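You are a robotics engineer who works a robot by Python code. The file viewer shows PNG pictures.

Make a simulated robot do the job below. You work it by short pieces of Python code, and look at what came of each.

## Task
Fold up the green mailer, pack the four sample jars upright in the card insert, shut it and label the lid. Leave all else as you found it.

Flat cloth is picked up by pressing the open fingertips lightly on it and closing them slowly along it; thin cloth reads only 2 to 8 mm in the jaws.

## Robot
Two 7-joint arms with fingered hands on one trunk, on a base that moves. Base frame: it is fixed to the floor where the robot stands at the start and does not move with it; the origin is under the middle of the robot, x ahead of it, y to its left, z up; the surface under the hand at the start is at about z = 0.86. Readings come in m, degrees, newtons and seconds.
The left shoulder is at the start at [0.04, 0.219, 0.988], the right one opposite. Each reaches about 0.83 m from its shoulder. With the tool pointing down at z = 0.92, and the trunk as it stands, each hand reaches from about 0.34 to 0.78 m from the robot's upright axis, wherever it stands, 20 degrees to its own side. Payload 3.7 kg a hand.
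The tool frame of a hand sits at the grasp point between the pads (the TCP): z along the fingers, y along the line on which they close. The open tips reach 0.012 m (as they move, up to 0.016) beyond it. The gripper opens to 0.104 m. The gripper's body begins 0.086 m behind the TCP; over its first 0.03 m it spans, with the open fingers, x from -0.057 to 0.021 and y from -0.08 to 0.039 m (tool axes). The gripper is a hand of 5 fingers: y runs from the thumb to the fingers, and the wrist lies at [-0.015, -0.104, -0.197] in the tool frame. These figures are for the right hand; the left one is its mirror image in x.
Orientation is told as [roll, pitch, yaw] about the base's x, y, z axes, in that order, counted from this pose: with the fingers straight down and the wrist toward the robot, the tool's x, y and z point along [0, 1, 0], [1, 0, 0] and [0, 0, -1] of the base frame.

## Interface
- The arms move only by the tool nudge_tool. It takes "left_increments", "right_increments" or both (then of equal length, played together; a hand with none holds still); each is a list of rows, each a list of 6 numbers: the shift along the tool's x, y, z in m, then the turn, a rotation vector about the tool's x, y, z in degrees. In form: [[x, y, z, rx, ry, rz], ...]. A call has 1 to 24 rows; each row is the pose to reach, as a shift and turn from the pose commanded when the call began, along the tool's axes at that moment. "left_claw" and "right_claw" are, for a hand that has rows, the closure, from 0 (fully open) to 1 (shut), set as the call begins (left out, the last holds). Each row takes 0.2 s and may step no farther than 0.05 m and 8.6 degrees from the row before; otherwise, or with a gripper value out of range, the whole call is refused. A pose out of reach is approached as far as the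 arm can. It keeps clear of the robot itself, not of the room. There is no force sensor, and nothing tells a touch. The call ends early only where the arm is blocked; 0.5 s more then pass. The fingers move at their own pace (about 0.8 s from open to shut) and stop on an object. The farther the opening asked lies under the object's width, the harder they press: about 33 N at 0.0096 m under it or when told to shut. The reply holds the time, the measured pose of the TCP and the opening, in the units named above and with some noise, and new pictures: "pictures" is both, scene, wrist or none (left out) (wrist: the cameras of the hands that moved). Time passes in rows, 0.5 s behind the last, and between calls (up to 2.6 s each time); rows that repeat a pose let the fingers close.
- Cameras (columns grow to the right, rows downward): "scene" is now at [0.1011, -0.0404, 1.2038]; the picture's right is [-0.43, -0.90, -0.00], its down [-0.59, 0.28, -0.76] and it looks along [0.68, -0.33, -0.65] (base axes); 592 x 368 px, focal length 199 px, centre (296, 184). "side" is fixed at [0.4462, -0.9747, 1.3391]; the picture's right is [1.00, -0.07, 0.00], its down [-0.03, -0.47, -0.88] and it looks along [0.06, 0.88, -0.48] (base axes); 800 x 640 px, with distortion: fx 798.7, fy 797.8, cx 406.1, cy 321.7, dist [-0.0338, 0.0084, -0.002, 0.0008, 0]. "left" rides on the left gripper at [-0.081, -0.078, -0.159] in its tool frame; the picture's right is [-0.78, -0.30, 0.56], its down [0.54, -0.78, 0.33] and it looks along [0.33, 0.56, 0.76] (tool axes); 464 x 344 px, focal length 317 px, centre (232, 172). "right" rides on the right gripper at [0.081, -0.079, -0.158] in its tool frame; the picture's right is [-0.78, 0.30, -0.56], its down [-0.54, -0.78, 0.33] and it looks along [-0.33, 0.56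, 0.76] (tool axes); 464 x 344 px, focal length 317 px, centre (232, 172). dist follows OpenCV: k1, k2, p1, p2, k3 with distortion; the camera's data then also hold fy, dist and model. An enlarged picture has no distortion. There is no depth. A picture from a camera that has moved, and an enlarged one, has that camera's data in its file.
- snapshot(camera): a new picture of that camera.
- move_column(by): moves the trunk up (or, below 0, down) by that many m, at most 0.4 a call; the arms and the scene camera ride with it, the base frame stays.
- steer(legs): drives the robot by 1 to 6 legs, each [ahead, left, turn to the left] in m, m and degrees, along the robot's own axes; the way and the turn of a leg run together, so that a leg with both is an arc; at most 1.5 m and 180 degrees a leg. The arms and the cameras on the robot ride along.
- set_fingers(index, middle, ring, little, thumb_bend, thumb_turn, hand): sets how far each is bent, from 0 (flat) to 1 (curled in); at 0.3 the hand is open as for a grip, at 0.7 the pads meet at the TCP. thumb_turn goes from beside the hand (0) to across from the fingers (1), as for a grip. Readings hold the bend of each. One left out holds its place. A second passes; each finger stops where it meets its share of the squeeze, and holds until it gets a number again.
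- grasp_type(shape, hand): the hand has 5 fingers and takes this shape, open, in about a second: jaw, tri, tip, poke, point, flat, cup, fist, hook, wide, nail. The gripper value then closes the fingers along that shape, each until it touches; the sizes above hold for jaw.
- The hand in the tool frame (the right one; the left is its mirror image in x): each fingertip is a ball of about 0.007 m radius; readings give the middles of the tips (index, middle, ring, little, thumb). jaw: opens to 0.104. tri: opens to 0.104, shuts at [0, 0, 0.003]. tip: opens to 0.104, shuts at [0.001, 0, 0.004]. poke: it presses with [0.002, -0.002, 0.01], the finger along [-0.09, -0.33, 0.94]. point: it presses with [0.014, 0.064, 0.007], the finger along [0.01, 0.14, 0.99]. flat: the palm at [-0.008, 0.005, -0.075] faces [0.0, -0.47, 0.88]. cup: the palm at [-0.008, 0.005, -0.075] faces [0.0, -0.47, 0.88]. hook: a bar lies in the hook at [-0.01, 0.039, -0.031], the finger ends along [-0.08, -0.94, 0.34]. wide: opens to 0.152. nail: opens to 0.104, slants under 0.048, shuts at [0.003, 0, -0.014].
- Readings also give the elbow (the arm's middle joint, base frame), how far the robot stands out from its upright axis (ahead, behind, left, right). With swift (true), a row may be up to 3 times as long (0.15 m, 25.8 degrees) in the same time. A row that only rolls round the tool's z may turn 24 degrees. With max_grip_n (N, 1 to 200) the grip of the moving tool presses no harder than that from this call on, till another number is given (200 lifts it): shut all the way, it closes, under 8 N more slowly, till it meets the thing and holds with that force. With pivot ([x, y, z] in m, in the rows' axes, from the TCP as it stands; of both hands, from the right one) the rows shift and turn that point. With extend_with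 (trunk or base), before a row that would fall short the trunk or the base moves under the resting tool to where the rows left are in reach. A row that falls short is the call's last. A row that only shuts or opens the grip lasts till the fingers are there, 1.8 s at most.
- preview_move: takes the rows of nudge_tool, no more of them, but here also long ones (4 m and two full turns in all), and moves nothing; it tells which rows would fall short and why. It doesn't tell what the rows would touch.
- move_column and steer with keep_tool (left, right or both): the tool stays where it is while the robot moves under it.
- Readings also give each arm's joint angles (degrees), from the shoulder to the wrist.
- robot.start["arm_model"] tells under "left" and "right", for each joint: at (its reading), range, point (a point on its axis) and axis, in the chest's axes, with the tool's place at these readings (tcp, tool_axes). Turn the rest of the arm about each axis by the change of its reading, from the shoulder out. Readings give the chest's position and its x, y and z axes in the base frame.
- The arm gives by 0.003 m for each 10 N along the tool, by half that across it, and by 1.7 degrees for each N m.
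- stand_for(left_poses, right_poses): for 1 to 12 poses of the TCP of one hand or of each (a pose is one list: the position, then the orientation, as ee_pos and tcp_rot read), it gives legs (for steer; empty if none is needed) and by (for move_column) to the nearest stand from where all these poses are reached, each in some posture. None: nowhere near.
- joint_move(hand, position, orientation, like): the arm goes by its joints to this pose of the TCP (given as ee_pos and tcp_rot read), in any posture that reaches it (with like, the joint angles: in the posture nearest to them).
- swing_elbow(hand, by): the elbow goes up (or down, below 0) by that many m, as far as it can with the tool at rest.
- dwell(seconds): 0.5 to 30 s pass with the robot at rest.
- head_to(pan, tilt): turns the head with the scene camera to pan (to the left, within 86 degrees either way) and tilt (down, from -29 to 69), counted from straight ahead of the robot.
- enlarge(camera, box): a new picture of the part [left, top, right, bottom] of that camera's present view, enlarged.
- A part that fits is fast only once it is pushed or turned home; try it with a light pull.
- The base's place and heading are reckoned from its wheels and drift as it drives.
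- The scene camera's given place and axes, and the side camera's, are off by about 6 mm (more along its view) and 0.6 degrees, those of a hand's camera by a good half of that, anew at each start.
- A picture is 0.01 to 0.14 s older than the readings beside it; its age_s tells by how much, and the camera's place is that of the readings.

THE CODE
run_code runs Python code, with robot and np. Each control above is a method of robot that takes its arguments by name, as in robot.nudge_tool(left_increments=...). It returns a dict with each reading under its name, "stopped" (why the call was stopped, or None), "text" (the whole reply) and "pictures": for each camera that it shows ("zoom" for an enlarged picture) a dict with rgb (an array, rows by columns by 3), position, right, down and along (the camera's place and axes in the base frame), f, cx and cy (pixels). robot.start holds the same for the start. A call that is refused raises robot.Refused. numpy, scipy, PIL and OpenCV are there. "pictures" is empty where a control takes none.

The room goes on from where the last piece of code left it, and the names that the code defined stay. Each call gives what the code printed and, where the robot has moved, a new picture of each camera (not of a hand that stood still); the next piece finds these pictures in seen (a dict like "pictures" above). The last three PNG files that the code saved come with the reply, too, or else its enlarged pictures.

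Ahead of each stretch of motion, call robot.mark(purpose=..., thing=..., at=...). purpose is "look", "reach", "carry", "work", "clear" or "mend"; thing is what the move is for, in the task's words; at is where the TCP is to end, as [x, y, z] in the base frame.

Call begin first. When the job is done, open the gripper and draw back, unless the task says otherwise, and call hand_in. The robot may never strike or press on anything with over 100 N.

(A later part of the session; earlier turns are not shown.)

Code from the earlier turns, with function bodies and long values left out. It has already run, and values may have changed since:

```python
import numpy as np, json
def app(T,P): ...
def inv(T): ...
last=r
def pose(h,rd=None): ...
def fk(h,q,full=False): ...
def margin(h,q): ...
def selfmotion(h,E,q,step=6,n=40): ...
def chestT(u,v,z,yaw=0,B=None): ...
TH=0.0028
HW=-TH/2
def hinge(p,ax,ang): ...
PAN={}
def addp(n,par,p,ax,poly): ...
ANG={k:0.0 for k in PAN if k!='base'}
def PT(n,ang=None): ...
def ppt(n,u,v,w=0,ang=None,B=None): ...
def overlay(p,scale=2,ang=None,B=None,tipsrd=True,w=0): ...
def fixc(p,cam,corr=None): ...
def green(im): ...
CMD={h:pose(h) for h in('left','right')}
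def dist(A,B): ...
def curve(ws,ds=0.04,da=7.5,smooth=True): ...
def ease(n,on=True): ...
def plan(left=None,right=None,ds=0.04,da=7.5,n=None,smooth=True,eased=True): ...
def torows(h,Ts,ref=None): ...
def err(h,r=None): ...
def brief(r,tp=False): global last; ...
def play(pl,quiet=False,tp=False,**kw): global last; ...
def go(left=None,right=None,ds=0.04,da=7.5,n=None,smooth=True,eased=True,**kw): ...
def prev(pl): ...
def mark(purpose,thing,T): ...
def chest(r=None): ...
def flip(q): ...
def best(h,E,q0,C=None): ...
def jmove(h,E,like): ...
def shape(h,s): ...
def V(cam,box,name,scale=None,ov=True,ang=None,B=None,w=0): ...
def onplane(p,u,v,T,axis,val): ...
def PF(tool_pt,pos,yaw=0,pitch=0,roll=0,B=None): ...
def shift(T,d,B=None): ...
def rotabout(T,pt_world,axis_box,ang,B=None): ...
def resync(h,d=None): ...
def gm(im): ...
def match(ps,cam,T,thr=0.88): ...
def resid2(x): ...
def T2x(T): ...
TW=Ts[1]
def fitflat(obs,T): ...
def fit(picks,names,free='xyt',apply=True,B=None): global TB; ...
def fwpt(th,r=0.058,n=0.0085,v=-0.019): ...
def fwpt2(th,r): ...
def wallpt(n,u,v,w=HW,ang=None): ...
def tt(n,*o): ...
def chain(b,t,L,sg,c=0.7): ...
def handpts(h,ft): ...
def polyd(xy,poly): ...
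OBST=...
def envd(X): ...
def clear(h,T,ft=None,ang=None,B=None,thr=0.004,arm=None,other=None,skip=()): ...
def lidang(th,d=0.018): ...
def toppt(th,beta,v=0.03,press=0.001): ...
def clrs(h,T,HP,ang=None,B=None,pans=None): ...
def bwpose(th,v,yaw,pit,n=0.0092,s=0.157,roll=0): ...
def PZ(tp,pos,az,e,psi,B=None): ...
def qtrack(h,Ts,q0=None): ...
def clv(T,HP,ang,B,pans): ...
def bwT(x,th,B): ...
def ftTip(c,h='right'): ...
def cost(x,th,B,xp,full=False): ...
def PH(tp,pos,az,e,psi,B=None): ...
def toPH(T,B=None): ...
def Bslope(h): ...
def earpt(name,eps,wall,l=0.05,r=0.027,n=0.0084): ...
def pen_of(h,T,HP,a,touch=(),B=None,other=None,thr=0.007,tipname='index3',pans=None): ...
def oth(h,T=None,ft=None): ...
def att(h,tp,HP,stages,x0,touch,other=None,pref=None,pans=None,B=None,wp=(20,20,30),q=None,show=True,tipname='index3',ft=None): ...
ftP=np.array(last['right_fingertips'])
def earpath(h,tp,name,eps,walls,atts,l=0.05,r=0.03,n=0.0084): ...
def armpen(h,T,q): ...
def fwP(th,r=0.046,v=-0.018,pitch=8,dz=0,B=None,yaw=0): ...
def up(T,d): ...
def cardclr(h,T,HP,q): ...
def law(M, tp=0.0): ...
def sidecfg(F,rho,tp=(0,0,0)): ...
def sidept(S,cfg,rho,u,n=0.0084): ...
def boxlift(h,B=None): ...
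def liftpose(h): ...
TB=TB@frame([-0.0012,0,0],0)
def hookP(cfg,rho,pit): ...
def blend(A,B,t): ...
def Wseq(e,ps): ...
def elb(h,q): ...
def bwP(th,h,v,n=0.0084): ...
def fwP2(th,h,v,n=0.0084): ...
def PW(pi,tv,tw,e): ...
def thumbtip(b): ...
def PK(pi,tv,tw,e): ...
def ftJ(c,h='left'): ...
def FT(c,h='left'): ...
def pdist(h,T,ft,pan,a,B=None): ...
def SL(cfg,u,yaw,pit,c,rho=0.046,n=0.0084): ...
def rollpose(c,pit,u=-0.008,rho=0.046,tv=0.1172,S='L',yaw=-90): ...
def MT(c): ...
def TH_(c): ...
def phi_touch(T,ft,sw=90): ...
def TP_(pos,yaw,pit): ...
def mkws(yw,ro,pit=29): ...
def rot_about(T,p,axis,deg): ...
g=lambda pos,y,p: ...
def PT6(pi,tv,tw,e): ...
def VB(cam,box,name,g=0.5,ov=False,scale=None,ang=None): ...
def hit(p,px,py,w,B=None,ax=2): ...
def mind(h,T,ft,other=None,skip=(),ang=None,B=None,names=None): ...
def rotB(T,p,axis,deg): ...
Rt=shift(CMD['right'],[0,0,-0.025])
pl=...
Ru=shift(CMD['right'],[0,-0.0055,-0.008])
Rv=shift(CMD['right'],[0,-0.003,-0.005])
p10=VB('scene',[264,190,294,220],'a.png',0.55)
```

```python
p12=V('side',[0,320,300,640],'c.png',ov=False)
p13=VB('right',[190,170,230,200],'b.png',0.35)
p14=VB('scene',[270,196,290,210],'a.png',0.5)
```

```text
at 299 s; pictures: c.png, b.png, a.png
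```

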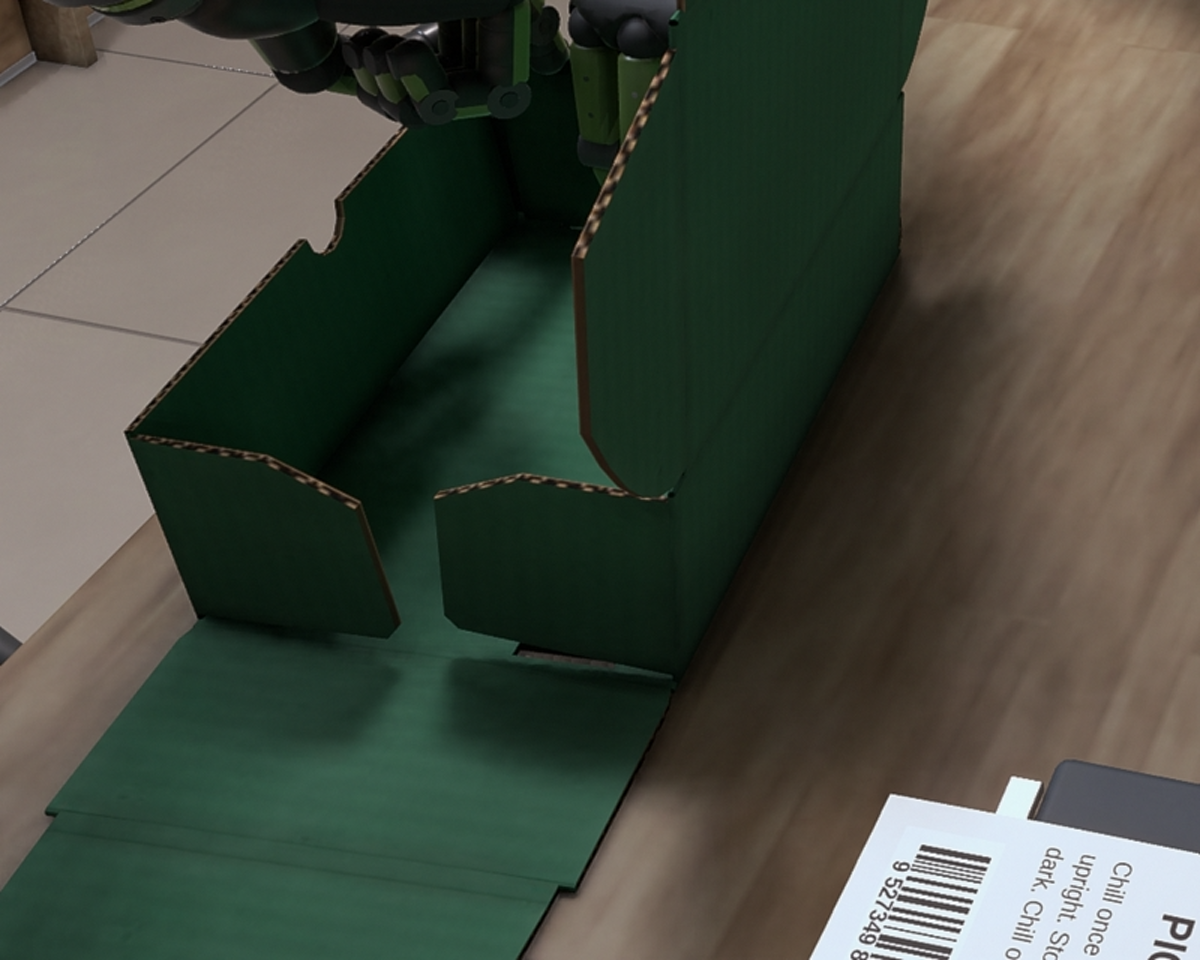

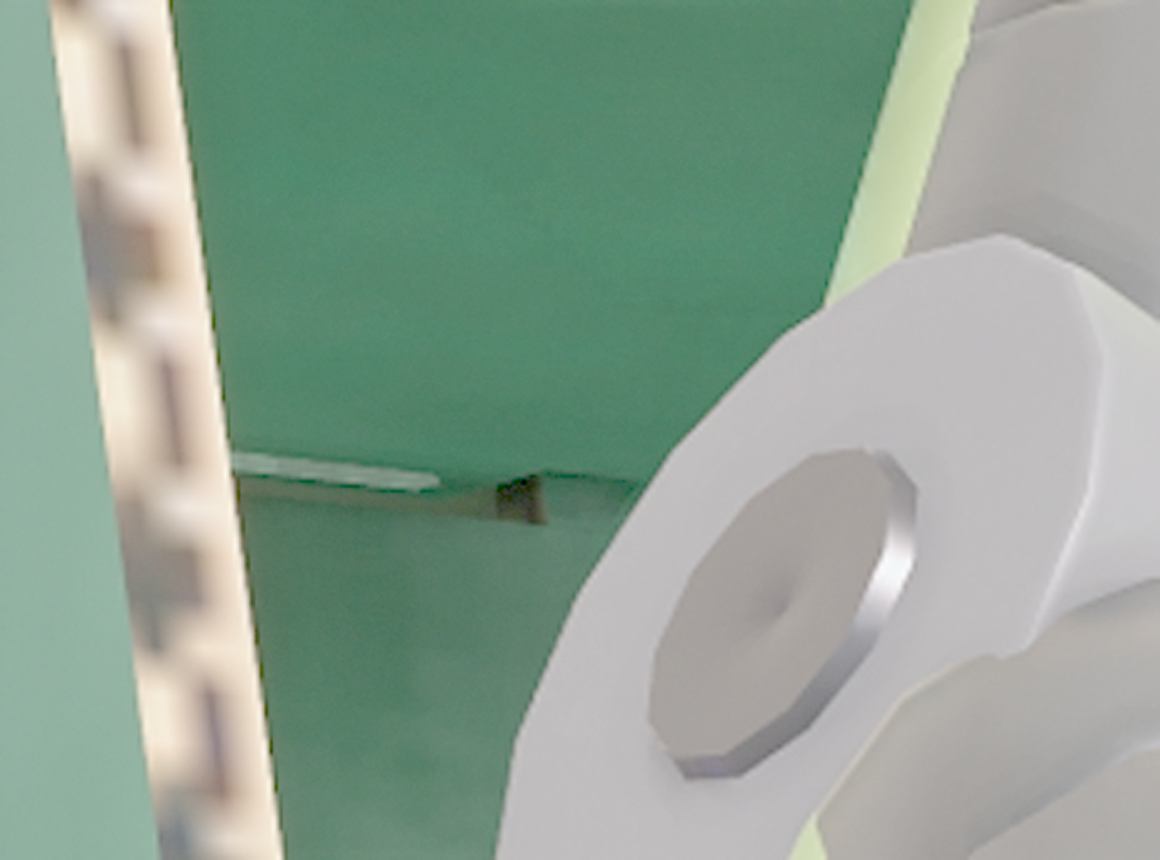

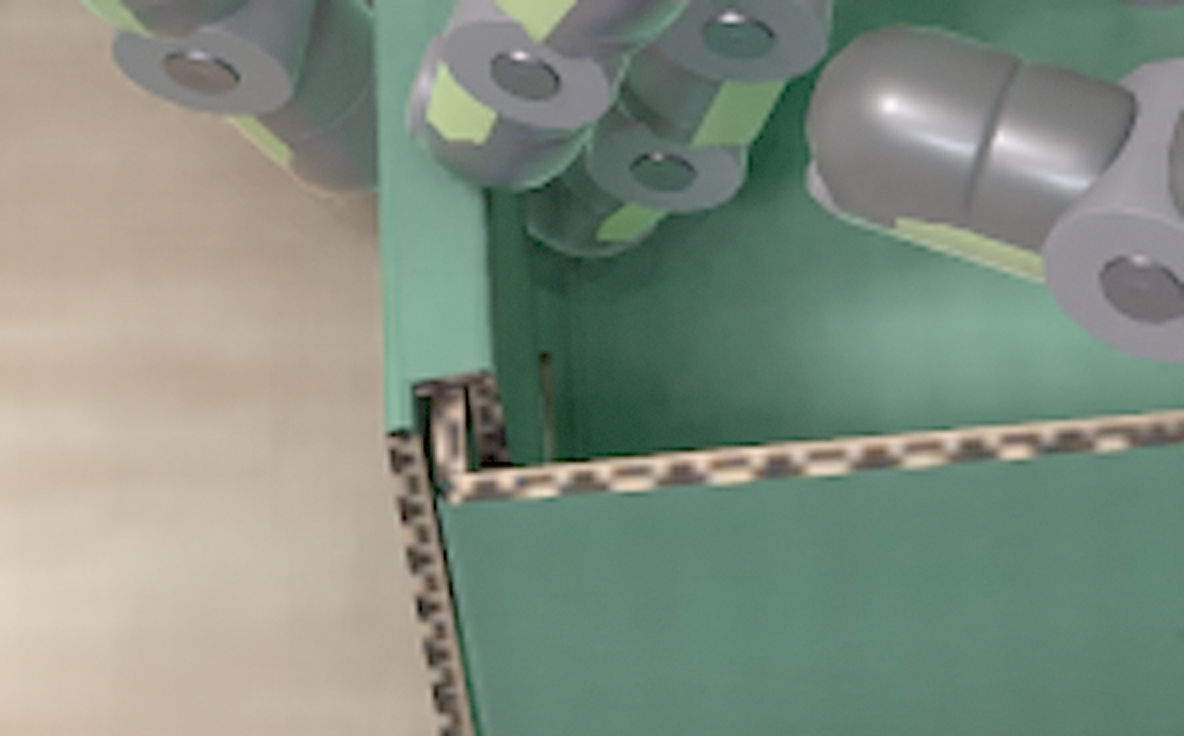

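```python
picks=[(p10,469,371,'swL',-0.0732,0.1768,HW),(p10,526,675,'swL',-0.0732,0.1081,HW),(p10,510,412,'fw',-0.1397,0.1051,HW),(p10,480,334,'stL',-0.0697,0.1768,HW),(p10,533,327,'stL',-0.0697,0.1833,HW),
(p12,130,431,'fw',-0.1397,-0.1051,HW),(p12,302,241,'fw',-0.1397,-0.011,HW),(p12,576,891,'swR',0.0732,-0.1768,HW),(p12,47,813,'swR',-0.0732,-0.1768,HW),(p12,672,692,'swR',0.0732,-0.1081,HW),(p12,579,258,'lfR',0.2523,-0.1561,HW),(p12,586,433,'lfR',0.2022,-0.1561,HW),(p12,358,503,'feR',-0.1217,-0.1726,HW),(p12,436,497,'beR',0.1217,-0.1726,HW)]
T_,a_=fit(picks,['swL','stL','fw','bw','feR','beR'],apply=True)
ANG['iwL']=180-ANG['stL']
Rw=shift(CMD['right'],[0,0.004,0.036]);Lm=shift(CMD['left'],[0,-0.001,0.002])
mark('clear','mailer left wall top',Rw)
pl={'right':[shift(CMD['right'],[0,a,b]) for a,b in ((0.002,0.006),(0.004,0.014),(0.004,0.024),(0.004,0.036))],'left':[blend(CMD['left'],Lm,t) for t in (0.25,0.5,0.75,1)]}
play(pl,tp=True,left_claw=0.76)
p10=VB('scene',[264,190,294,220],'a.png',0.55)
p11=VB('right',[150,130,250,240],'b.png',0.4)
```

```text
base {'x': np.float64(-0.0003), 'y': np.float64(0.0004), 't': np.float64(-0.288)} in TW [-0.0468 -0.0547  4.499 ] {'swL': 89.9, 'stL': 79.4, 'fw': 84.2, 'bw': 84.5, 'feR': 85.7, 'beR': 91.2} res mm [ 0.6 -0.6  0.5  0.7 -0.4  0.1 -0.7  0.3  0.  -0.1 -0.7  0.   0.2 -0.5 -0.1 -0.2 -0.2 -0.4  1.5  0.  -0.1  0.4 -0.   0.5  0.3  0.2  0.1  0.1]
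t=299.8 stop=None chest z 1.168
 left [-0.0049  0.1103  0.0177] rpy [  0.    0.  -95.8] err(mm,deg) [-0.9  1.1 -0.1] [0.  0.  0.2] gap 0.0250 jaw q [  89.   39. -105.   99.  112.  -45.  -44.] elb [-0.12  0.46  0.29]
    bend [0.6, 0.61, 0.6, 0.6, 0.61, 1.0] tips(tool) [[-0.0062, 0.0206, 0.0035], [0.0097, 0.0185, 0.0047], [0.0285, 0.0198, 0.0002], [0.0417, 0.0228, -0.0119], [0.0005, -0.0192, 0.0036]]
    tips(box) [[-0.0131, 0.0905, 0.0142], [0.0029, 0.0909, 0.013], [0.0215, 0.0877, 0.0175], [0.0343, 0.0834, 0.0296], [-0.0024, 0.1294, 0.0141]]
 right [-0.0659  0.0373  0.0877] rpy [ 1.7 -3.7 61.9] err(mm,deg) [-1.2 -0.7 -0.7] [ 0.1 -0.  -0.1] gap 0.0961 point q [ 51.  32. -50. 123.  65. -79.   7.] elb [-0.21 -0.31  0.14]
    bend [0.32, 1.0, 1.0, 1.0, 0.99, 0.87] tips(tool) [[0.0127, 0.0587, 0.0011], [-0.0099, -0.0068, -0.0569], [-0.0248, -0.0091, -0.062], [-0.0369, -0.0101, -0.0677], [0.0178, 0.0314, -0.0262]]
    tips(box) [[-0.0496, 0.0951, 0.0908], [-0.0606, 0.0227, 0.1437], [-0.0486, 0.0133, 0.1482], [-0.0384, 0.0063, 0.1535], [-0.067, 0.0715, 0.1164]]
at 300 s; pictures: scene, right, left, side, a.png, b.png
```

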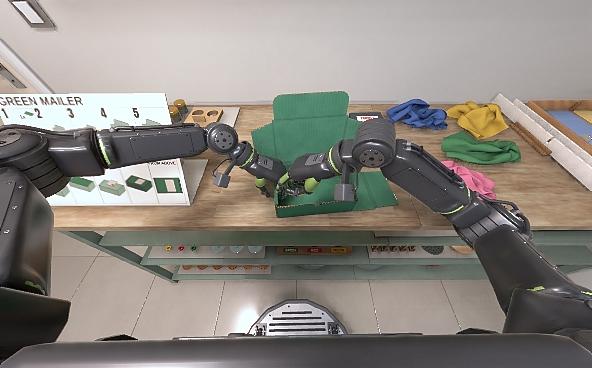

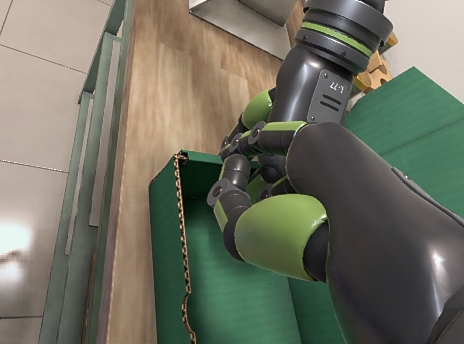

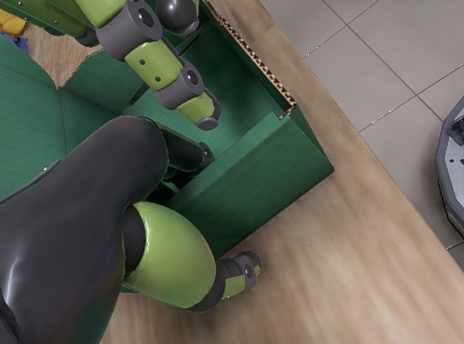

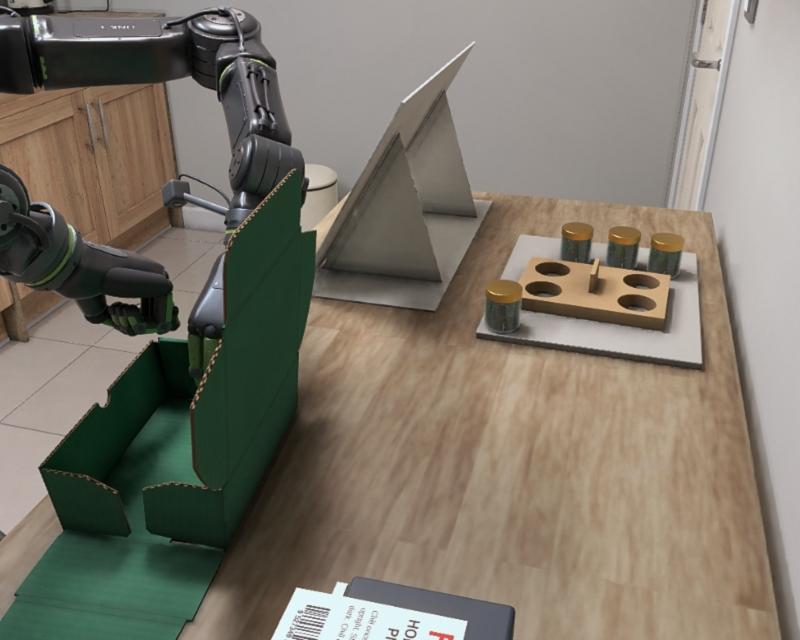

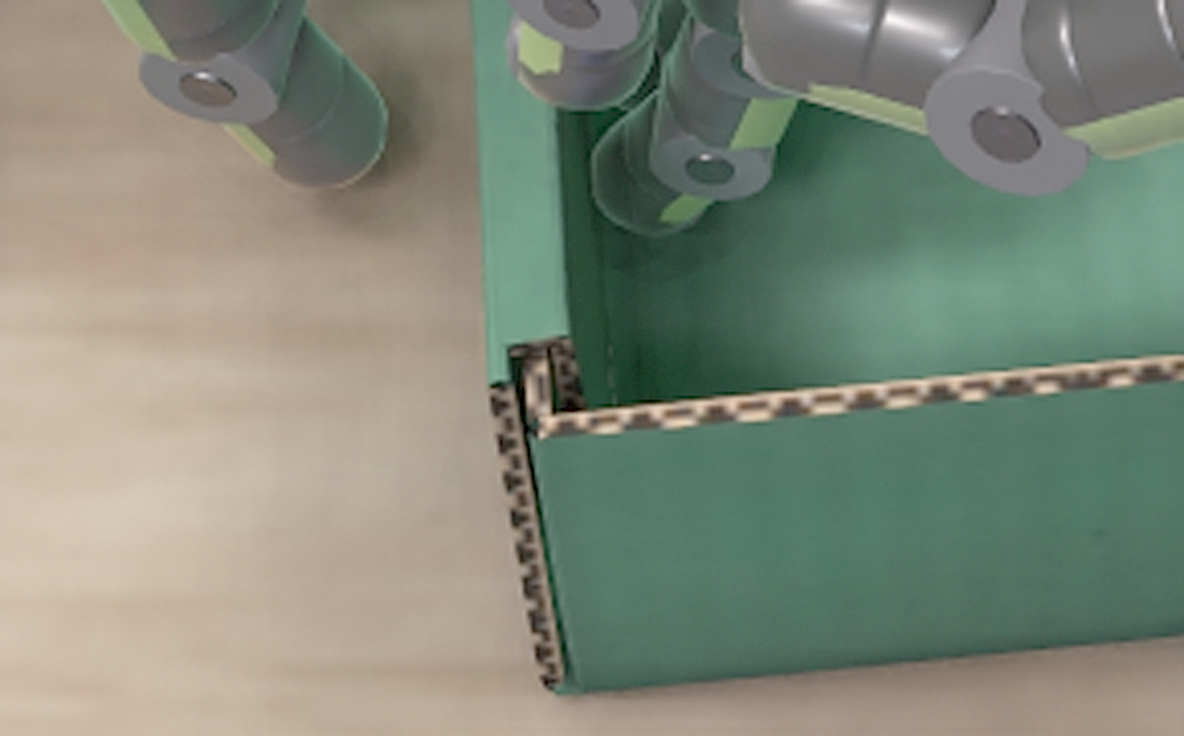

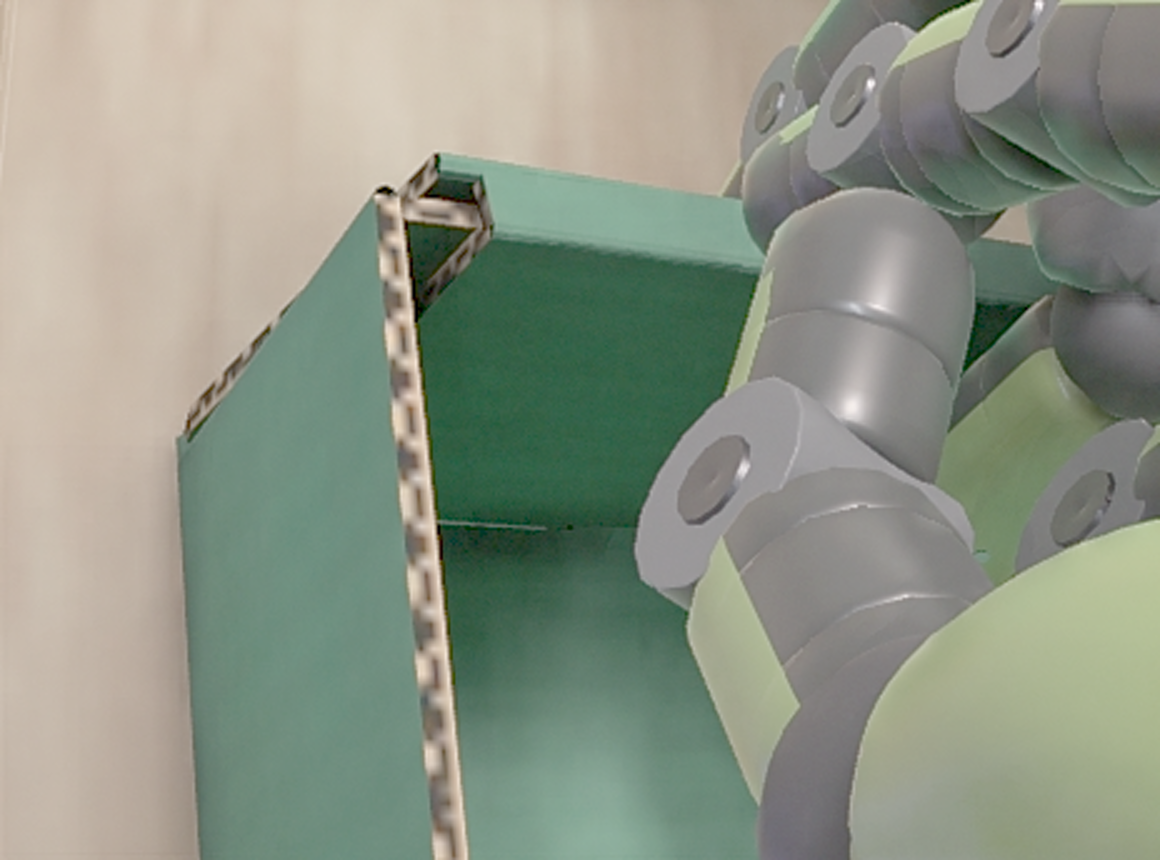

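```python
ANG.update(swL=90,stL=80,iwL=100,feR=86,beR=91)
TB=shift(TB,[-0.001,-0.0025,0])
ftR=ftJ(0.48,'right');print(ftR)
HPR=handpts('right',ftR)
def pclr(T,ang,HP=HPR,B=None,pans=('swR','stR','iwR','fw','bw','lfR','feR','beR','lid')):
    X=app(T,HP[0]);out={}
    for n in pans:
        L=app(inv((TB if B is None else B)@PT(n,ang)),X);d=np.hypot(polyd(L[:,:2],PAN[n]['poly']),np.maximum(0,abs(L[:,2]-HW)-TH/2))-HP[1]
        out[n]=d
    out['table']=app(inv(TW),X)[:,2]+0.003-HP[1]
    return out
tipmask=np.ones(len(HPR[0]),bool)
for i in range(3): tipmask&=np.linalg.norm(HPR[0]-ftR[i],axis=1)>0.009
def score(T,ang,B=None):
    o=pclr(T,ang,B=B);a=min((d[tipmask].min(),n,HPR[2][tipmask][d[tipmask].argmin()]) for n,d in o.items());b=min(o['iwR'][~tipmask].min(),o['table'][~tipmask].min())
    return a,b
for th,ph in [(25,5),(40,12),(55,20),(70,28),(85,36),(90,55),(90,75),(90,95)]:
    p,a=sidept('R',(th,ph/2,ph/2),0.05,-0.013)
    print('--',th,ph,np.round(p,3))
    for e in (5,15,25,35,45,55):
        row=[]
        for psi in (0,20,40,60,80,100):
            (d,n,m),b=score(PZ(ftR[0],p,88,e,psi),a);row.append('%+3.0f/%+3.0f %-5s%-7s'%(d*1000,b*1000,n,m))
        print('e',e,' '.join(row))
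```

```text
[[ 0.006   0.034   0.0035]
 [-0.011   0.034   0.004 ]
 [-0.0275  0.035   0.    ]
 [-0.0425  0.0344 -0.0156]
 [ 0.     -0.035   0.0025]]
-- 25 5 [-0.013 -0.224  0.048]
e 5 -115/ -1 tablewrist   -114/ +0 tablewrist   -96/ +0 tablewrist   -64/ +0 tablewrist   -22/ +0 tablewrist    -4/ +0 tablepalm   
e 15 -76/ -3 tablewrist   -75/ -1 tablewrist   -58/ -0 tablewrist   -27/ +0 tablewrist    +1/ +0 iwR  index3   +3/ +0 iwR  index3 
e 25 -35/ -4 tablewrist   -34/ -1 tablewrist   -18/ -1 tablewrist    -3/ -1 iwR  index2   -1/ -0 iwR  index2   +1/ +0 iwR  index3 
e 35 -13/ -5 tablethumb3  -11/ -2 tablethumb3   -8/ -2 iwR  index2   -6/ -1 iwR  index2   -4/ -1 iwR  index2   -1/ -0 iwR  index2 
e 45  -7/ -7 iwR  index3   -8/ -3 iwR  middle2  -8/ -2 iwR  index2   -8/ -2 iwR  index2   -7/ -1 iwR  index2   -4/ -1 iwR  index2 
e 55  -7/ -7 iwR  little3  -8/ -3 iwR  middle2  -7/ -3 iwR  index3   -7/ -3 iwR  index2   -8/ -2 iwR  index2   -7/ -2 iwR  index2 
-- 40 12 [-0.013 -0.203  0.082]
e 5 -81/ -0 tablewrist   -80/ -0 tablewrist   -63/ -0 tablewrist   -31/ -0 tablewrist    +6/ -0 iwR  index3   +6/ -0 iwR  index3 
e 15 -43/ -0 tablewrist   -42/ -0 tablewrist   -25/ -0 tablewrist    +3/ -0 iwR  index3   +4/ -0 iwR  index3   +5/ -0 iwR  index3 
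e 25  -3/ -1 iwR  middle2  -1/ +0 tablewrist    +1/ -0 iwR  index3   +2/ +0 iwR  index3   +3/ -0 iwR  index3   +4/ -0 iwR  index3 
e 35  -6/ -2 iwR  middle2  -3/ -0 iwR  index2   -1/ -0 iwR  index2   +0/ -0 iwR  index2   +2/ -0 iwR  index3   +3/ -0 iwR  index3 
e 45  -8/ -4 iwR  middle2  -6/ -1 iwR  index2   -4/ -1 iwR  index2   -3/ -0 iwR  index2   -0/ -0 iwR  index2   +2/ -0 iwR  index3 
e 55  -8/ -5 iwR  index2   -8/ -2 iwR  index2   -8/ -2 iwR  index2   -6/ -1 iwR  index2   -3/ -1 iwR  index2   -1/ -0 iwR  index2 
-- 55 20 [-0.013 -0.171  0.107]
e 5 -56/ +0 tablewrist   -55/ +0 tablewrist   -37/ +0 tablewrist    -5/ +0 tablewrist    +8/ +0 iwR  index3   +8/ +0 iwR  thumb3 
e 15 -18/ +0 tablewrist   -16/ +0 tablewrist    +1/ +0 tablewrist    +6/ +0 iwR  index3   +7/ +0 iwR  index3   +7/ +0 iwR  index3 
e 25  +4/ +0 iwR  middle3  +4/ +0 iwR  index3   +4/ +0 iwR  index3   +5/ +0 iwR  index3   +6/ +0 iwR  index3   +7/ +0 iwR  index3 
e 35  +1/ +0 iwR  middle2  +3/ +0 iwR  index3   +3/ +0 iwR  index3   +4/ +0 iwR  index3   +5/ +0 iwR  index3   +6/ +0 iwR  index3 
e 45  -2/ -0 iwR  middle2  +1/ +0 iwR  index3   +2/ +0 iwR  index3   +2/ +0 iwR  index3   +4/ +0 iwR  index3   +5/ +0 iwR  index3 
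e 55  -5/ -2 iwR  middle2  -2/ -0 iwR  index2   -1/ +0 iwR  index2   +1/ +0 iwR  index3   +2/ +0 iwR  index3   +3/ +0 iwR  index3 
-- 70 28 [-0.013 -0.134  0.12 ]
e 5 -43/ -0 tablewrist   -42/ -0 tablewrist   -24/ -1 tablewrist    -4/ -1 iwR  thumb3   +5/ -1 iwR  thumb3   +8/ -1 iwR  index3 
e 15  -4/ -0 tablewrist    -3/ -0 tablewrist    +7/ -0 stR  thumb3   +3/ -0 iwR  thumb3   +7/ -0 iwR  thumb3   +8/ -0 iwR  thumb3 
e 25  +7/ -0 iwR  index3   +7/ -0 iwR  index3   +7/ -0 iwR  index3   +7/ -0 iwR  index3   +8/ -0 iwR  index3   +8/ -0 iwR  thumb3 
e 35  +6/ -0 iwR  index3   +6/ -0 iwR  index3   +6/ -0 iwR  index3   +7/ -0 iwR  index3   +7/ -0 iwR  index3   +8/ -0 iwR  index3 
e 45  +4/ -0 iwR  index3   +5/ -0 iwR  index3   +5/ -0 iwR  index3   +5/ -0 iwR  index3   +6/ -0 iwR  index3   +7/ -0 iwR  index3 
e 55  +2/ -0 iwR  middle2  +3/ -0 iwR  index3   +4/ -0 iwR  index3   +4/ -0 iwR  index3   +5/ -0 iwR  index3   +6/ -0 iwR  index3 
-- 85 36 [-0.013 -0.094  0.121]
e 5 -42/ +0 tablewrist   -41/ -3 tablewrist   -24/ -5 tablewrist    -4/ -7 iwR  thumb3   -3/ -7 stR  little3  -4/ -7 stR  little3
e 15  -8/ +0 swR  thumb3   -8/ -2 swR  thumb3   -8/ -3 swR  thumb3   -6/ -4 iwR  thumb3   +4/ -6 iwR  thumb3   +5/ -6 iwR  ring3  
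e 25  +2/ -0 swR  thumb3   -0/ -1 swR  thumb3   -5/ -1 stR  thumb3   -5/ -2 iwR  thumb3   +5/ -2 iwR  thumb3   +8/ -2 iwR  index3 
e 35  +8/ -0 iwR  index3   +8/ +0 iwR  index3   +4/ +0 stR  thumb3   +1/ +0 iwR  thumb3   +6/ +0 iwR  thumb3   +8/ +0 iwR  index3 
e 45  +7/ +0 iwR  index3   +7/ +0 iwR  index3   +7/ +0 iwR  index3   +8/ +0 iwR  index3   +8/ +0 iwR  index3   +8/ +0 iwR  thumb3 
e 55  +6/ +0 iwR  index3   +6/ +0 iwR  index3   +6/ +0 iwR  index3   +7/ +0 iwR  index3   +7/ +0 iwR  index3   +8/ +0 iwR  thumb3 
-- 90 55 [-0.013 -0.069  0.109]
e 5 -54/ +0 tablewrist   -53/ -5 tablewrist   -36/ -7 tablewrist    -8/ -7 stR  little2  -8/ -7 iwR  ring2    -8/ -7 iwR  ring2  
e 15 -16/ -0 tablewrist   -15/ -4 tablewrist    -9/ -7 swR  thumb2   -7/ -7 iwR  little3  -7/ -7 iwR  ring2    -8/ -7 iwR  ring2  
e 25  -8/ -0 swR  thumb3   -7/ -3 swR  thumb3   -8/ -7 swR  thumb3   -4/ -7 iwR  little3  -7/ -7 stR  little3  -7/ -7 stR  little3
e 35  -8/ -0 swR  thumb3   -8/ -2 feR  thumb3   -8/ -4 swR  thumb3   -5/ -6 iwR  thumb3   +2/ -7 iwR  little3  +2/ -7 iwR  little3
e 45  +1/ -0 swR  thumb3   -1/ -1 feR  thumb3   -8/ -2 stR  thumb3   -6/ -3 iwR  thumb3   +5/ -3 iwR  thumb3   +7/ -3 iwR  middle3
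e 55  +8/ -0 iwR  index3   +7/ -0 swR  thumb3   +1/ -0 stR  thumb3   -1/ -0 iwR  thumb3   +6/ -0 iwR  thumb3   +8/ -1 iwR  index3 
-- 90 75 [-0.013 -0.058  0.094]
e 5 -70/ -0 tablewrist   -68/ -7 tablewrist   -51/ -7 tablewrist   -19/ -7 tablewrist    -9/ -4 swR  ring1    -9/ -3 swR  ring1  
e 15 -31/ -0 tablewrist   -30/ -7 tablewrist   -13/ -7 tablewrist    -9/ -7 feR  thumb2   -8/ -7 iwR  ring2    -9/ -5 stR  ring1  
e 25  -9/ -0 feR  thumb2   -9/ -6 feR  thumb2   -9/ -7 feR  thumb2   -9/ -7 fw   thumb2   -8/ -7 iwR  ring2    -8/ -7 iwR  ring2  
e 35  -8/ -0 feR  thumb3   -8/ -4 feR  thumb3   -9/ -7 swR  thumb2   -7/ -7 iwR  little3  -7/ -7 iwR  ring2    -8/ -7 iwR  ring2  
e 45  -8/ -0 swR  thumb3   -8/ -3 feR  thumb3   -8/ -7 swR  thumb3   -4/ -7 iwR  little3  -7/ -7 stR  little3  -7/ -7 stR  little3
e 55  -4/ -0 feR  thumb3   -5/ -2 feR  thumb3   -8/ -4 feR  thumb3   -5/ -6 iwR  thumb3   +2/ -7 iwR  little3  +2/ -7 iwR  little3
-- 90 95 [-0.013 -0.053  0.076]
e 5 -87/ -0 tablewrist   -86/ -7 tablewrist   -69/ -7 tablewrist   -37/ -5 tablewrist    -9/ -1 swR  middle1  -9/ -0 feR  ring1  
e 15 -49/ -0 tablewrist   -48/ -7 tablewrist   -31/ -7 tablewrist    -9/ -6 fw   thumb2   -9/ -2 iwR  middle1  -9/ -1 feR  ring1  
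e 25  -9/ -0 feR  thumb2   -9/ -7 feR  thumb2   -9/ -7 feR  thumb2   -9/ -7 fw   thumb2   -9/ -4 swR  ring1    -9/ -3 swR  ring1  
e 35  -8/ -0 feR  thumb3   -8/ -7 feR  thumb3   -9/ -7 swR  thumb2   -9/ -7 fw   thumb2   -8/ -7 iwR  ring2    -8/ -5 feR  little2
e 45  -8/ -0 feR  thumb3   -8/ -6 feR  thumb3   -8/ -7 swR  thumb2   -9/ -7 fw   thumb2   -8/ -7 iwR  ring2    -8/ -7 iwR  ring2  
e 55  -8/ -0 feR  thumb3   -8/ -4 feR  thumb3   -8/ -7 feR  thumb3   -7/ -7 iwR  little3  -8/ -7 fw   thumb3   -8/ -7 iwR  ring2
at 300 s; pictures: none, as the robot has not moved
```

```python
def Btilt(deg,B=None):
    B=TB if B is None else B
    return B@hinge([0,0.1095,-0.0028],[-1,0,0],deg)
print(np.round(app(inv(TB)@Btilt(12),[0,-0.2525,-0.0028]),4))
KEY=[(25,5,80,18,85),(40,12,82,22,62),(55,20,85,28,33),(70,28,88,36,8),(85,36,90,47,0),(90,55,90,57,0),(90,75,90,63,0),(90,92,90,65,0)]
def keypose(k,rho=0.049,u=-0.013):
    th,ph,az,e,psi=k;p,a=sidept('R',(th,ph/2,ph/2),rho,u);return PZ(ftR[0],p,az,e,psi),a,p
K0,a0,p0=keypose(KEY[0])
Rpre=shift(K0,[-0.005,-0.065,0.004])
W1=shift(CMD['right'],[-0.01,-0.06,0.02])
W2=shift(blend(W1,Rpre,0.6),[-0.0,-0.02,0.075])
W3=shift(blend(W1,Rpre,0.9),[0,-0.02,0.035])
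pl=plan(right=[W1,W2,W3,Rpre]);qs=qtrack('right',pl['right'])
for T,(q,e_) in zip(pl['right'],qs):
    print(np.round(app(inv(TB)@T,ftP[0]),3),np.round(q),round(e_,4),clear('right',T,ftP,arm=q,other=('left',pose('left',last),None),thr=0.008))
q=qs[-1][0]
print('open',clear('right',Rpre,ftJ(0,'right'),arm=q,thr=0.01))
for k in KEY:
    T,a,p=keypose(k);q,e_=qtrack('right',[T],q)[-1]
    (d,n,m),b=score(T,a);print(k,np.round(p,3),np.round(q),round(e_,4),'%+.0f/%+.0f'%(d*1000,b*1000),n,m,'elb',np.round(app(inv(TB)@chest(),fk('right',q,True)[1][3]),2),clear('right',T,ftR,a,arm=q,thr=0.002,skip=['iwR']))
HPL=handpts('left',last['left_fingertips'])
for d in (12,18,25):
    T=Btilt(d)@inv(TB)@CMD['left'];q,e_=qtrack('left',[T])[-1];print(d,np.round(q),e_,cardclr('left',T,HPL,q))
```

```text
[ 0.     -0.2446  0.0725]
[-0.05   0.086  0.099] [ 51.  36. -48. 124.  69. -79.   5.] 0.0 
[-0.056  0.05   0.111] [ 50.  42. -44. 126.  75. -78.   2.] 0.0 
[-0.054  0.019  0.122] [ 46.  48. -38. 126.  81. -75.   0.] 0.0 
[-0.05  -0.01   0.133] [ 41.  54. -33. 125.  87. -70.  -1.] 0.0 
[-0.043 -0.038  0.144] [ 36.  60. -27. 123.  94. -66.  -3.] 0.0 
[-0.036 -0.065  0.153] [ 30.  64. -22. 121. 101. -62.  -5.] 0.0 
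[-0.029 -0.091  0.16 ] [ 24.  68. -17. 118. 108. -58.  -7.] 0.0 
[-0.021 -0.118  0.166] [ 16.  71. -12. 115. 115. -55.  -9.] 0.0 
[-0.015 -0.145  0.17 ] [  8.  73.  -6. 112. 123. -52. -12.] 0.0 
[-0.009 -0.173  0.171] [ -1.  74.   1. 109. 129. -51. -14.] 0.0 
[-0.004 -0.203  0.165] [ -8.  72.   8. 105. 133. -51. -15.] 0.0001 
[-0.    -0.234  0.149] [-12.  69.  11. 101. 136. -53. -16.] 0.0001 
[ 0.004 -0.262  0.128] [-14.  66.  11.  96. 138. -53. -16.] 0.0001 
[ 0.007 -0.28   0.103] [-15.  62.  11.  93. 139. -53. -16.] 0.0 
[ 0.009 -0.289  0.077] [-15.  59.   9.  90. 140. -52. -17.] 0.0 
[ 0.01  -0.292  0.063] [-15.  57.   8.  89. 140. -52. -17.] 0.0 
open 
(25, 5, 80, 18, 85) [-0.013 -0.223  0.048] [-15.  55.   3. 100. 136. -40. -13.] 0.0 +1/+0 iwR index3 elb [-0.47 -0.39  0.13] 
(40, 12, 82, 22, 62) [-0.013 -0.202  0.081] [ -6.  47.   5.  95. 135. -54. -33.] 0.0 +3/+0 iwR index3 elb [-0.45 -0.36  0.09] 
(55, 20, 85, 28, 33) [-0.013 -0.171  0.106] [ 10.  41.   1.  84. 133. -75. -57.] 0.0 +4/+0 iwR index3 elb [-0.38 -0.34  0.07] 
(70, 28, 88, 36, 8) [-0.013 -0.134  0.119] [ 26.  37.  -8.  76. 128. -90. -73.] 0.0001 +6/-0 iwR index3 elb [-0.31 -0.33  0.09] 
(85, 36, 90, 47, 0) [-0.013 -0.095  0.12 ] [ 34.  36. -15.  80. 120. -91. -73.] 0.0 +7/-0 iwR index3 elb [-0.28 -0.33  0.1 ] 
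(90, 55, 90, 57, 0) [-0.013 -0.07   0.108] [ 37.  37. -20.  86. 113. -88. -67.] 0.0001 +8/-1 iwR index3 elb [-0.27 -0.33  0.11] 
(90, 75, 90, 63, 0) [-0.013 -0.059  0.093] [ 38.  37. -24.  89. 108. -87. -64.] 0.0 +3/-1 swR thumb3 elb [-0.26 -0.33  0.12] 
(90, 92, 90, 65, 0) [-0.013 -0.054  0.079] [ 38.  37. -25.  89. 106. -86. -65.] 0.0 -2/-0 feR thumb3 elb [-0.26 -0.33  0.11] feR:thumb3-2; swR:thumb3-0
12 [ 80.  44. -98.  98. 121. -41. -59.] 7.561693349114801e-06 56
18 [ 74.  47. -93.  98. 127. -40. -68.] 1.4788564725620563e-05 40
25 [ 68.  49. -88.  96. 135. -41. -79.] 0.00013538253406721133 21
at 300 s; pictures: none, as the robot has not moved
```

```python
Rpre=shift(K0,[-0.004,-0.058,0.004])
W2=shift(blend(W1,Rpre,0.6),[-0.0,-0.015,0.06])
W3=shift(blend(W1,Rpre,0.9),[0,-0.015,0.025])
Ln=shift(CMD['left'],[0,-0.005,0.001])
pl=plan(right=[W1,W2,W3,Rpre])
for T in pl['right']:
    c=clear('right',T,ftP,thr=0.008)
    if c: print(c)
N=len(pl['right']);pl['left']=[blend(CMD['left'],Ln,min(1,(i+1)/2)) for i in range(N)]
mark('reach','mailer right side wall',Rpre)
play(pl,quiet=True,left_claw=1.0,max_grip_n=30)
r=robot.grasp_type(shape='jaw',hand='right');brief(r,True)
p1=V('scene',[255,150,400,240],'a.png',ov=True)
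p2=V('side',[0,320,300,640],'b.png',ov=True)
```

```text
t=305.0 stop=None chest z 1.170
 left [-0.0046  0.1068  0.0187] rpy [  0.1   0.  -95.8] err(mm,deg) [-1.6  0.  -0.1] [-0.  -0.1  0.2] gap 0.0040 jaw q [  88.   38. -105.   99.  112.  -44.  -43.] elb [-0.11  0.46  0.3 ]
    bend [0.66, 0.7, 0.72, 0.71, 0.69, 1.0] tips(tool) [[-0.006, 0.0132, 0.004], [0.0108, 0.007, 0.0028], [0.0273, 0.002, -0.0008], [0.0427, 0.0065, -0.0119], [-0.0029, -0.0073, 0.0022]]
    tips(box) [[-0.0119, 0.0942, 0.0147], [0.0054, 0.0987, 0.0159], [0.0223, 0.102, 0.0195], [0.0372, 0.096, 0.0307], [-0.0068, 0.1143, 0.0165]]
 right [-0.0496 -0.2839  0.0425] rpy [72.  -4.8 -8.5] err(mm,deg) [ 1.4 -2.9 -2. ] [ 0.1 -0.1 -0. ] gap 0.0961 jaw q [-14.  54.   9.  90. 136. -52. -14.] elb [-0.47 -0.39  0.12]
    bend [0.3, 0.37, 0.33, 0.41, 0.32, 0.99] tips(tool) [[0.0059, 0.0578, 0.0028], [-0.0111, 0.0502, 0.0048], [-0.0279, 0.0561, 0.0007], [-0.0435, 0.0475, -0.0136], [0.0013, -0.0568, 0.0019]]
    tips(box) [[0.0077, -0.2879, 0.0521], [0.0011, -0.2903, 0.0347], [0.0068, -0.3003, 0.0205], [-0.0036, -0.3174, 0.0094], [-0.1053, -0.2733, 0.0384]]
at 305 s; pictures: scene, right, left, side, a.png, b.png
```

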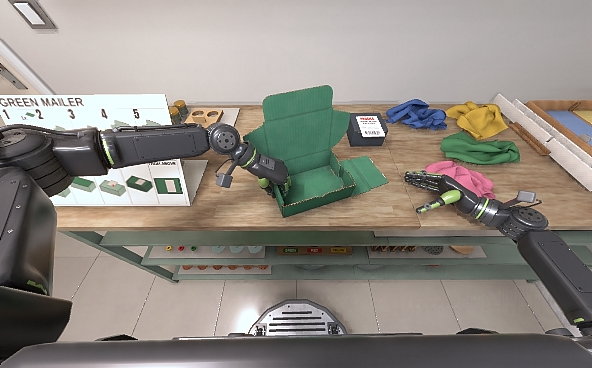

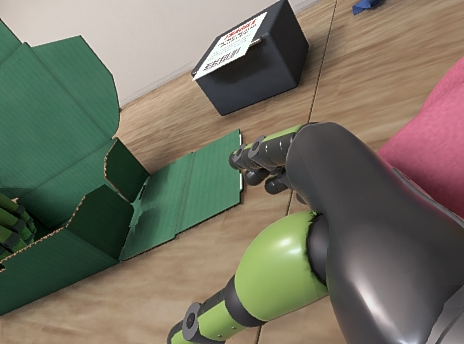

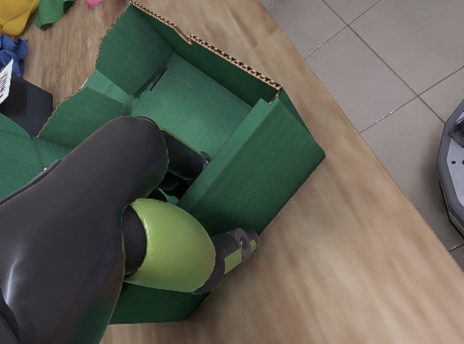

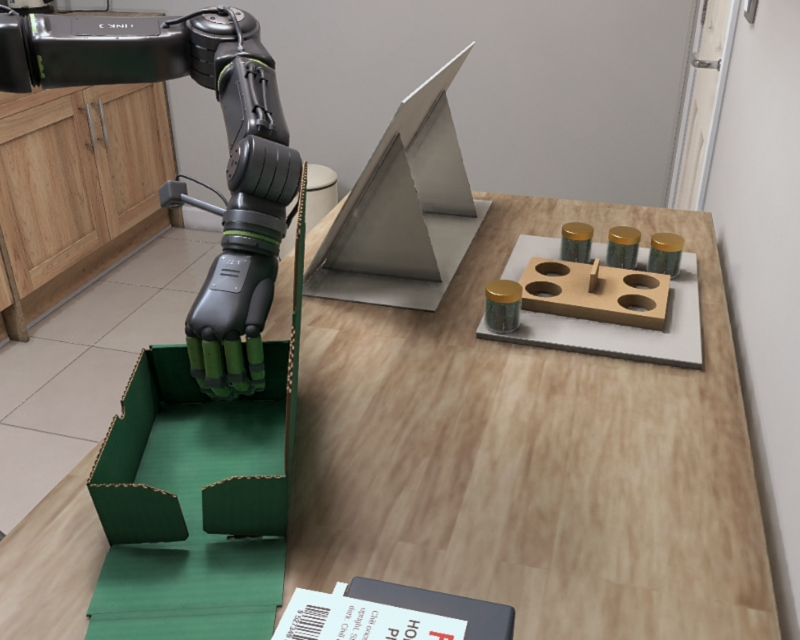

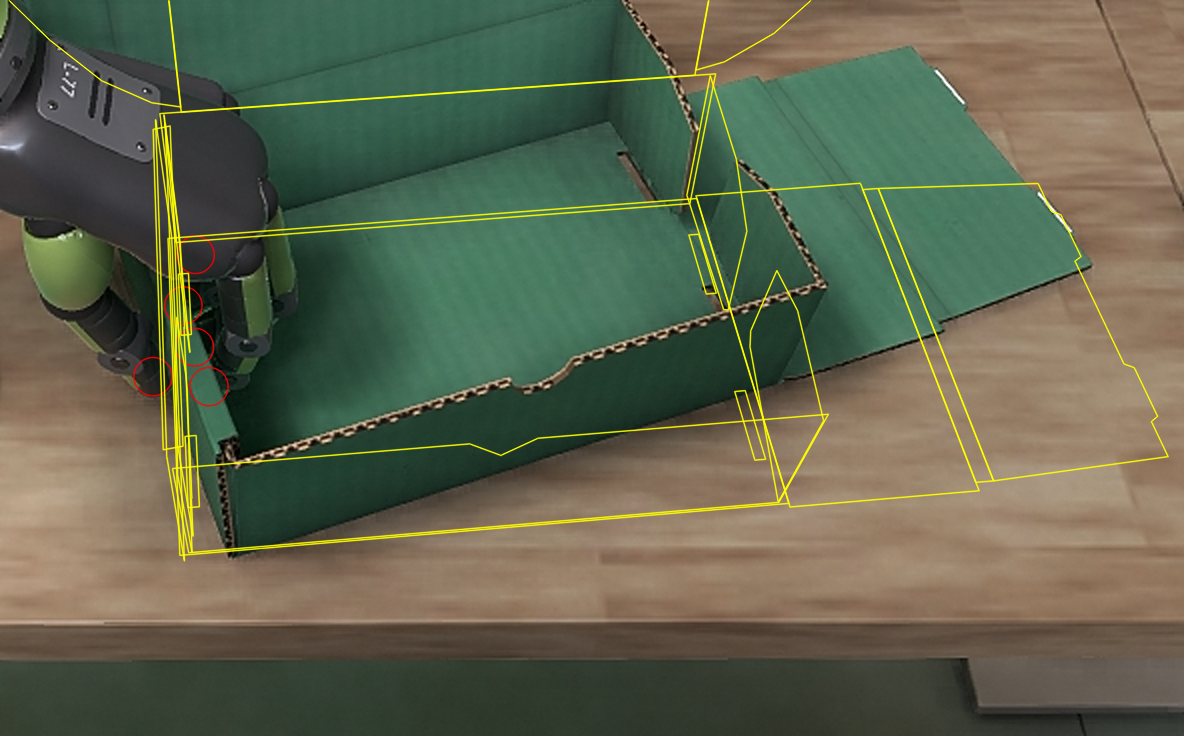

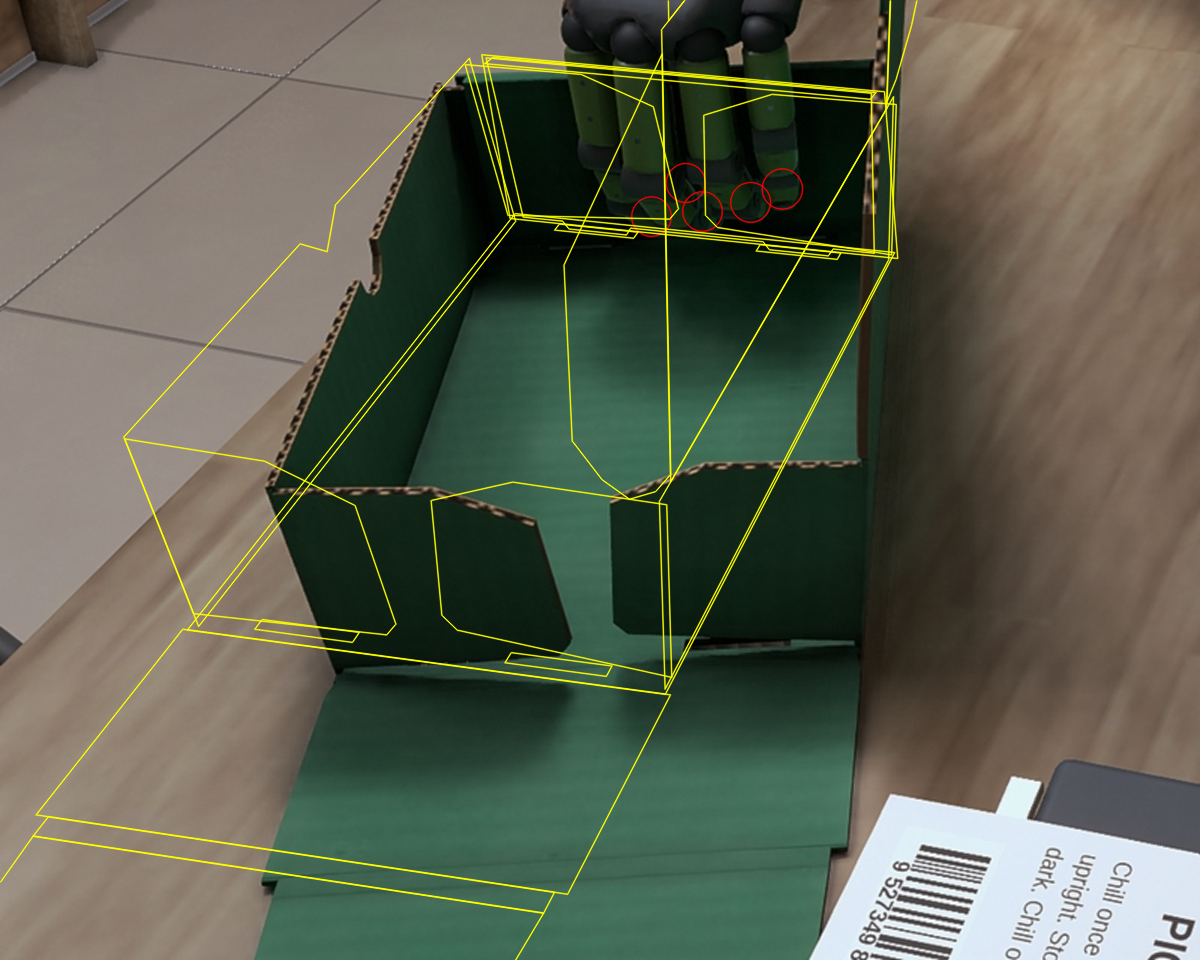

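```python
picks=[(p1,232,463,'fw',-0.1397,0.1051,HW),(p1,825,284,'fw',-0.1397,-0.1051,HW),(p1,510,382,'fw',-0.1397,0.011,HW),(p1,943,331,'swR',-0.0732,-0.1768,HW),(p1,758,77,'swR',0.0732,-0.1768,0),(p1,1091,265,'iwR',-0.0659,-0.2493,HW),(p1,911,47,'iwR',0.0659,-0.2493,0),(p1,233,555,'swL',-0.0732,0.1081,HW),
(p2,271,488,'fw',-0.1397,-0.1051,HW),(p2,440,86,'fw',-0.1397,0.1051,HW),(p2,847,851,'swR',0.0732,-0.1768,HW),(p2,262,884,'swR',-0.0732,-0.1768,HW),(p2,862,462,'bw',0.1399,-0.1051,HW),(p2,536,522,'feR',-0.1217,-0.1726,HW),(p2,612,501,'beR',0.1217,-0.1726,HW)]
TB0=TB.copy()
T_,a_=fit(picks,['fw','bw','feR','beR'],apply=True)
brief(last,True)
print('panel corners TW',np.round(app(inv(TW)@TB,[[0.066,-0.2493,0],[-0.066,-0.2493,0],[0.0732,-0.1768,0]]),3),OBST)
```

```text
base {'x': np.float64(0.024), 'y': np.float64(0.0028), 't': np.float64(14.188)} in TW [-0.0239 -0.0526 18.6871] {'fw': 84.3, 'bw': 85.5, 'feR': 85.8, 'beR': 93.3} res mm [ 0.8  0.5 -0.2  0.6  0.  -0.3 -0.5  0.9 -0.1 -0.7 -0.   1.6  0.5 -0.2 -0.1  0.6 -0.1  0.5  0.6  0.   0.7  0.2  0.5  0.4  0.1 -0.3  0.3  0.1 -0.1 -0. ]
t=305.0 stop=None chest z 1.170
 left [-0.0022  0.1078  0.0187] rpy [   0.1    0.  -110. ] err(mm,deg) [-1.6  0.4 -0.1] [-0.  -0.1  0.2] gap 0.0040 jaw q [  88.   38. -105.   99.  112.  -44.  -43.] elb [-0.02  0.48  0.3 ]
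    bend [0.66, 0.7, 0.72, 0.71, 0.69, 1.0] tips(tool) [[-0.006, 0.0132, 0.004], [0.0108, 0.007, 0.0028], [0.0273, 0.002, -0.0008], [0.0427, 0.0065, -0.0119], [-0.0029, -0.0073, 0.0022]]
    tips(box) [[-0.0124, 0.0974, 0.0147], [0.0055, 0.0975, 0.0159], [0.0227, 0.0966, 0.0195], [0.0356, 0.0871, 0.0307], [-0.0025, 0.1156, 0.0165]]
 right [-0.1416 -0.2599  0.0425] rpy [ 72.   -4.8 -22.7] err(mm,deg) [ 0.6 -3.2 -2. ] [ 0.  -0.1 -0. ] gap 0.0961 jaw q [-14.  54.   9.  90. 136. -52. -14.] elb [-0.57 -0.26  0.12]
    bend [0.3, 0.37, 0.33, 0.41, 0.32, 0.99] tips(tool) [[0.0059, 0.0578, 0.0028], [-0.0111, 0.0502, 0.0048], [-0.0279, 0.0561, 0.0007], [-0.0435, 0.0475, -0.0136], [0.0013, -0.0568, 0.0019]]
    tips(box) [[-0.0871, -0.2778, 0.0521], [-0.094, -0.2785, 0.0347], [-0.091, -0.2897, 0.0205], [-0.1052, -0.3037, 0.0094], [-0.193, -0.236, 0.0384]]
panel corners TW [[ 0.118 -0.268  0.   ]
 [-0.007 -0.31   0.   ]
 [ 0.102 -0.197  0.   ]] {'disp': ([0.171, -0.34, -0.01], [0.281, -0.22, 0.072]), 'label': ([0.134, -0.317, 0.069], [0.252, -0.238, 0.074]), 'tray': ([0.17, 0.247, -0.01], [0.44, 0.53, 0.005]), 'table': ([-0.15, -1.5, -0.05], [0.47, 0.9, -0.003]), 'wall': ([0.47, -2, -1], [0.6, 2, 2])}
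at 305 s; pictures: none, as the robot has not moved
```

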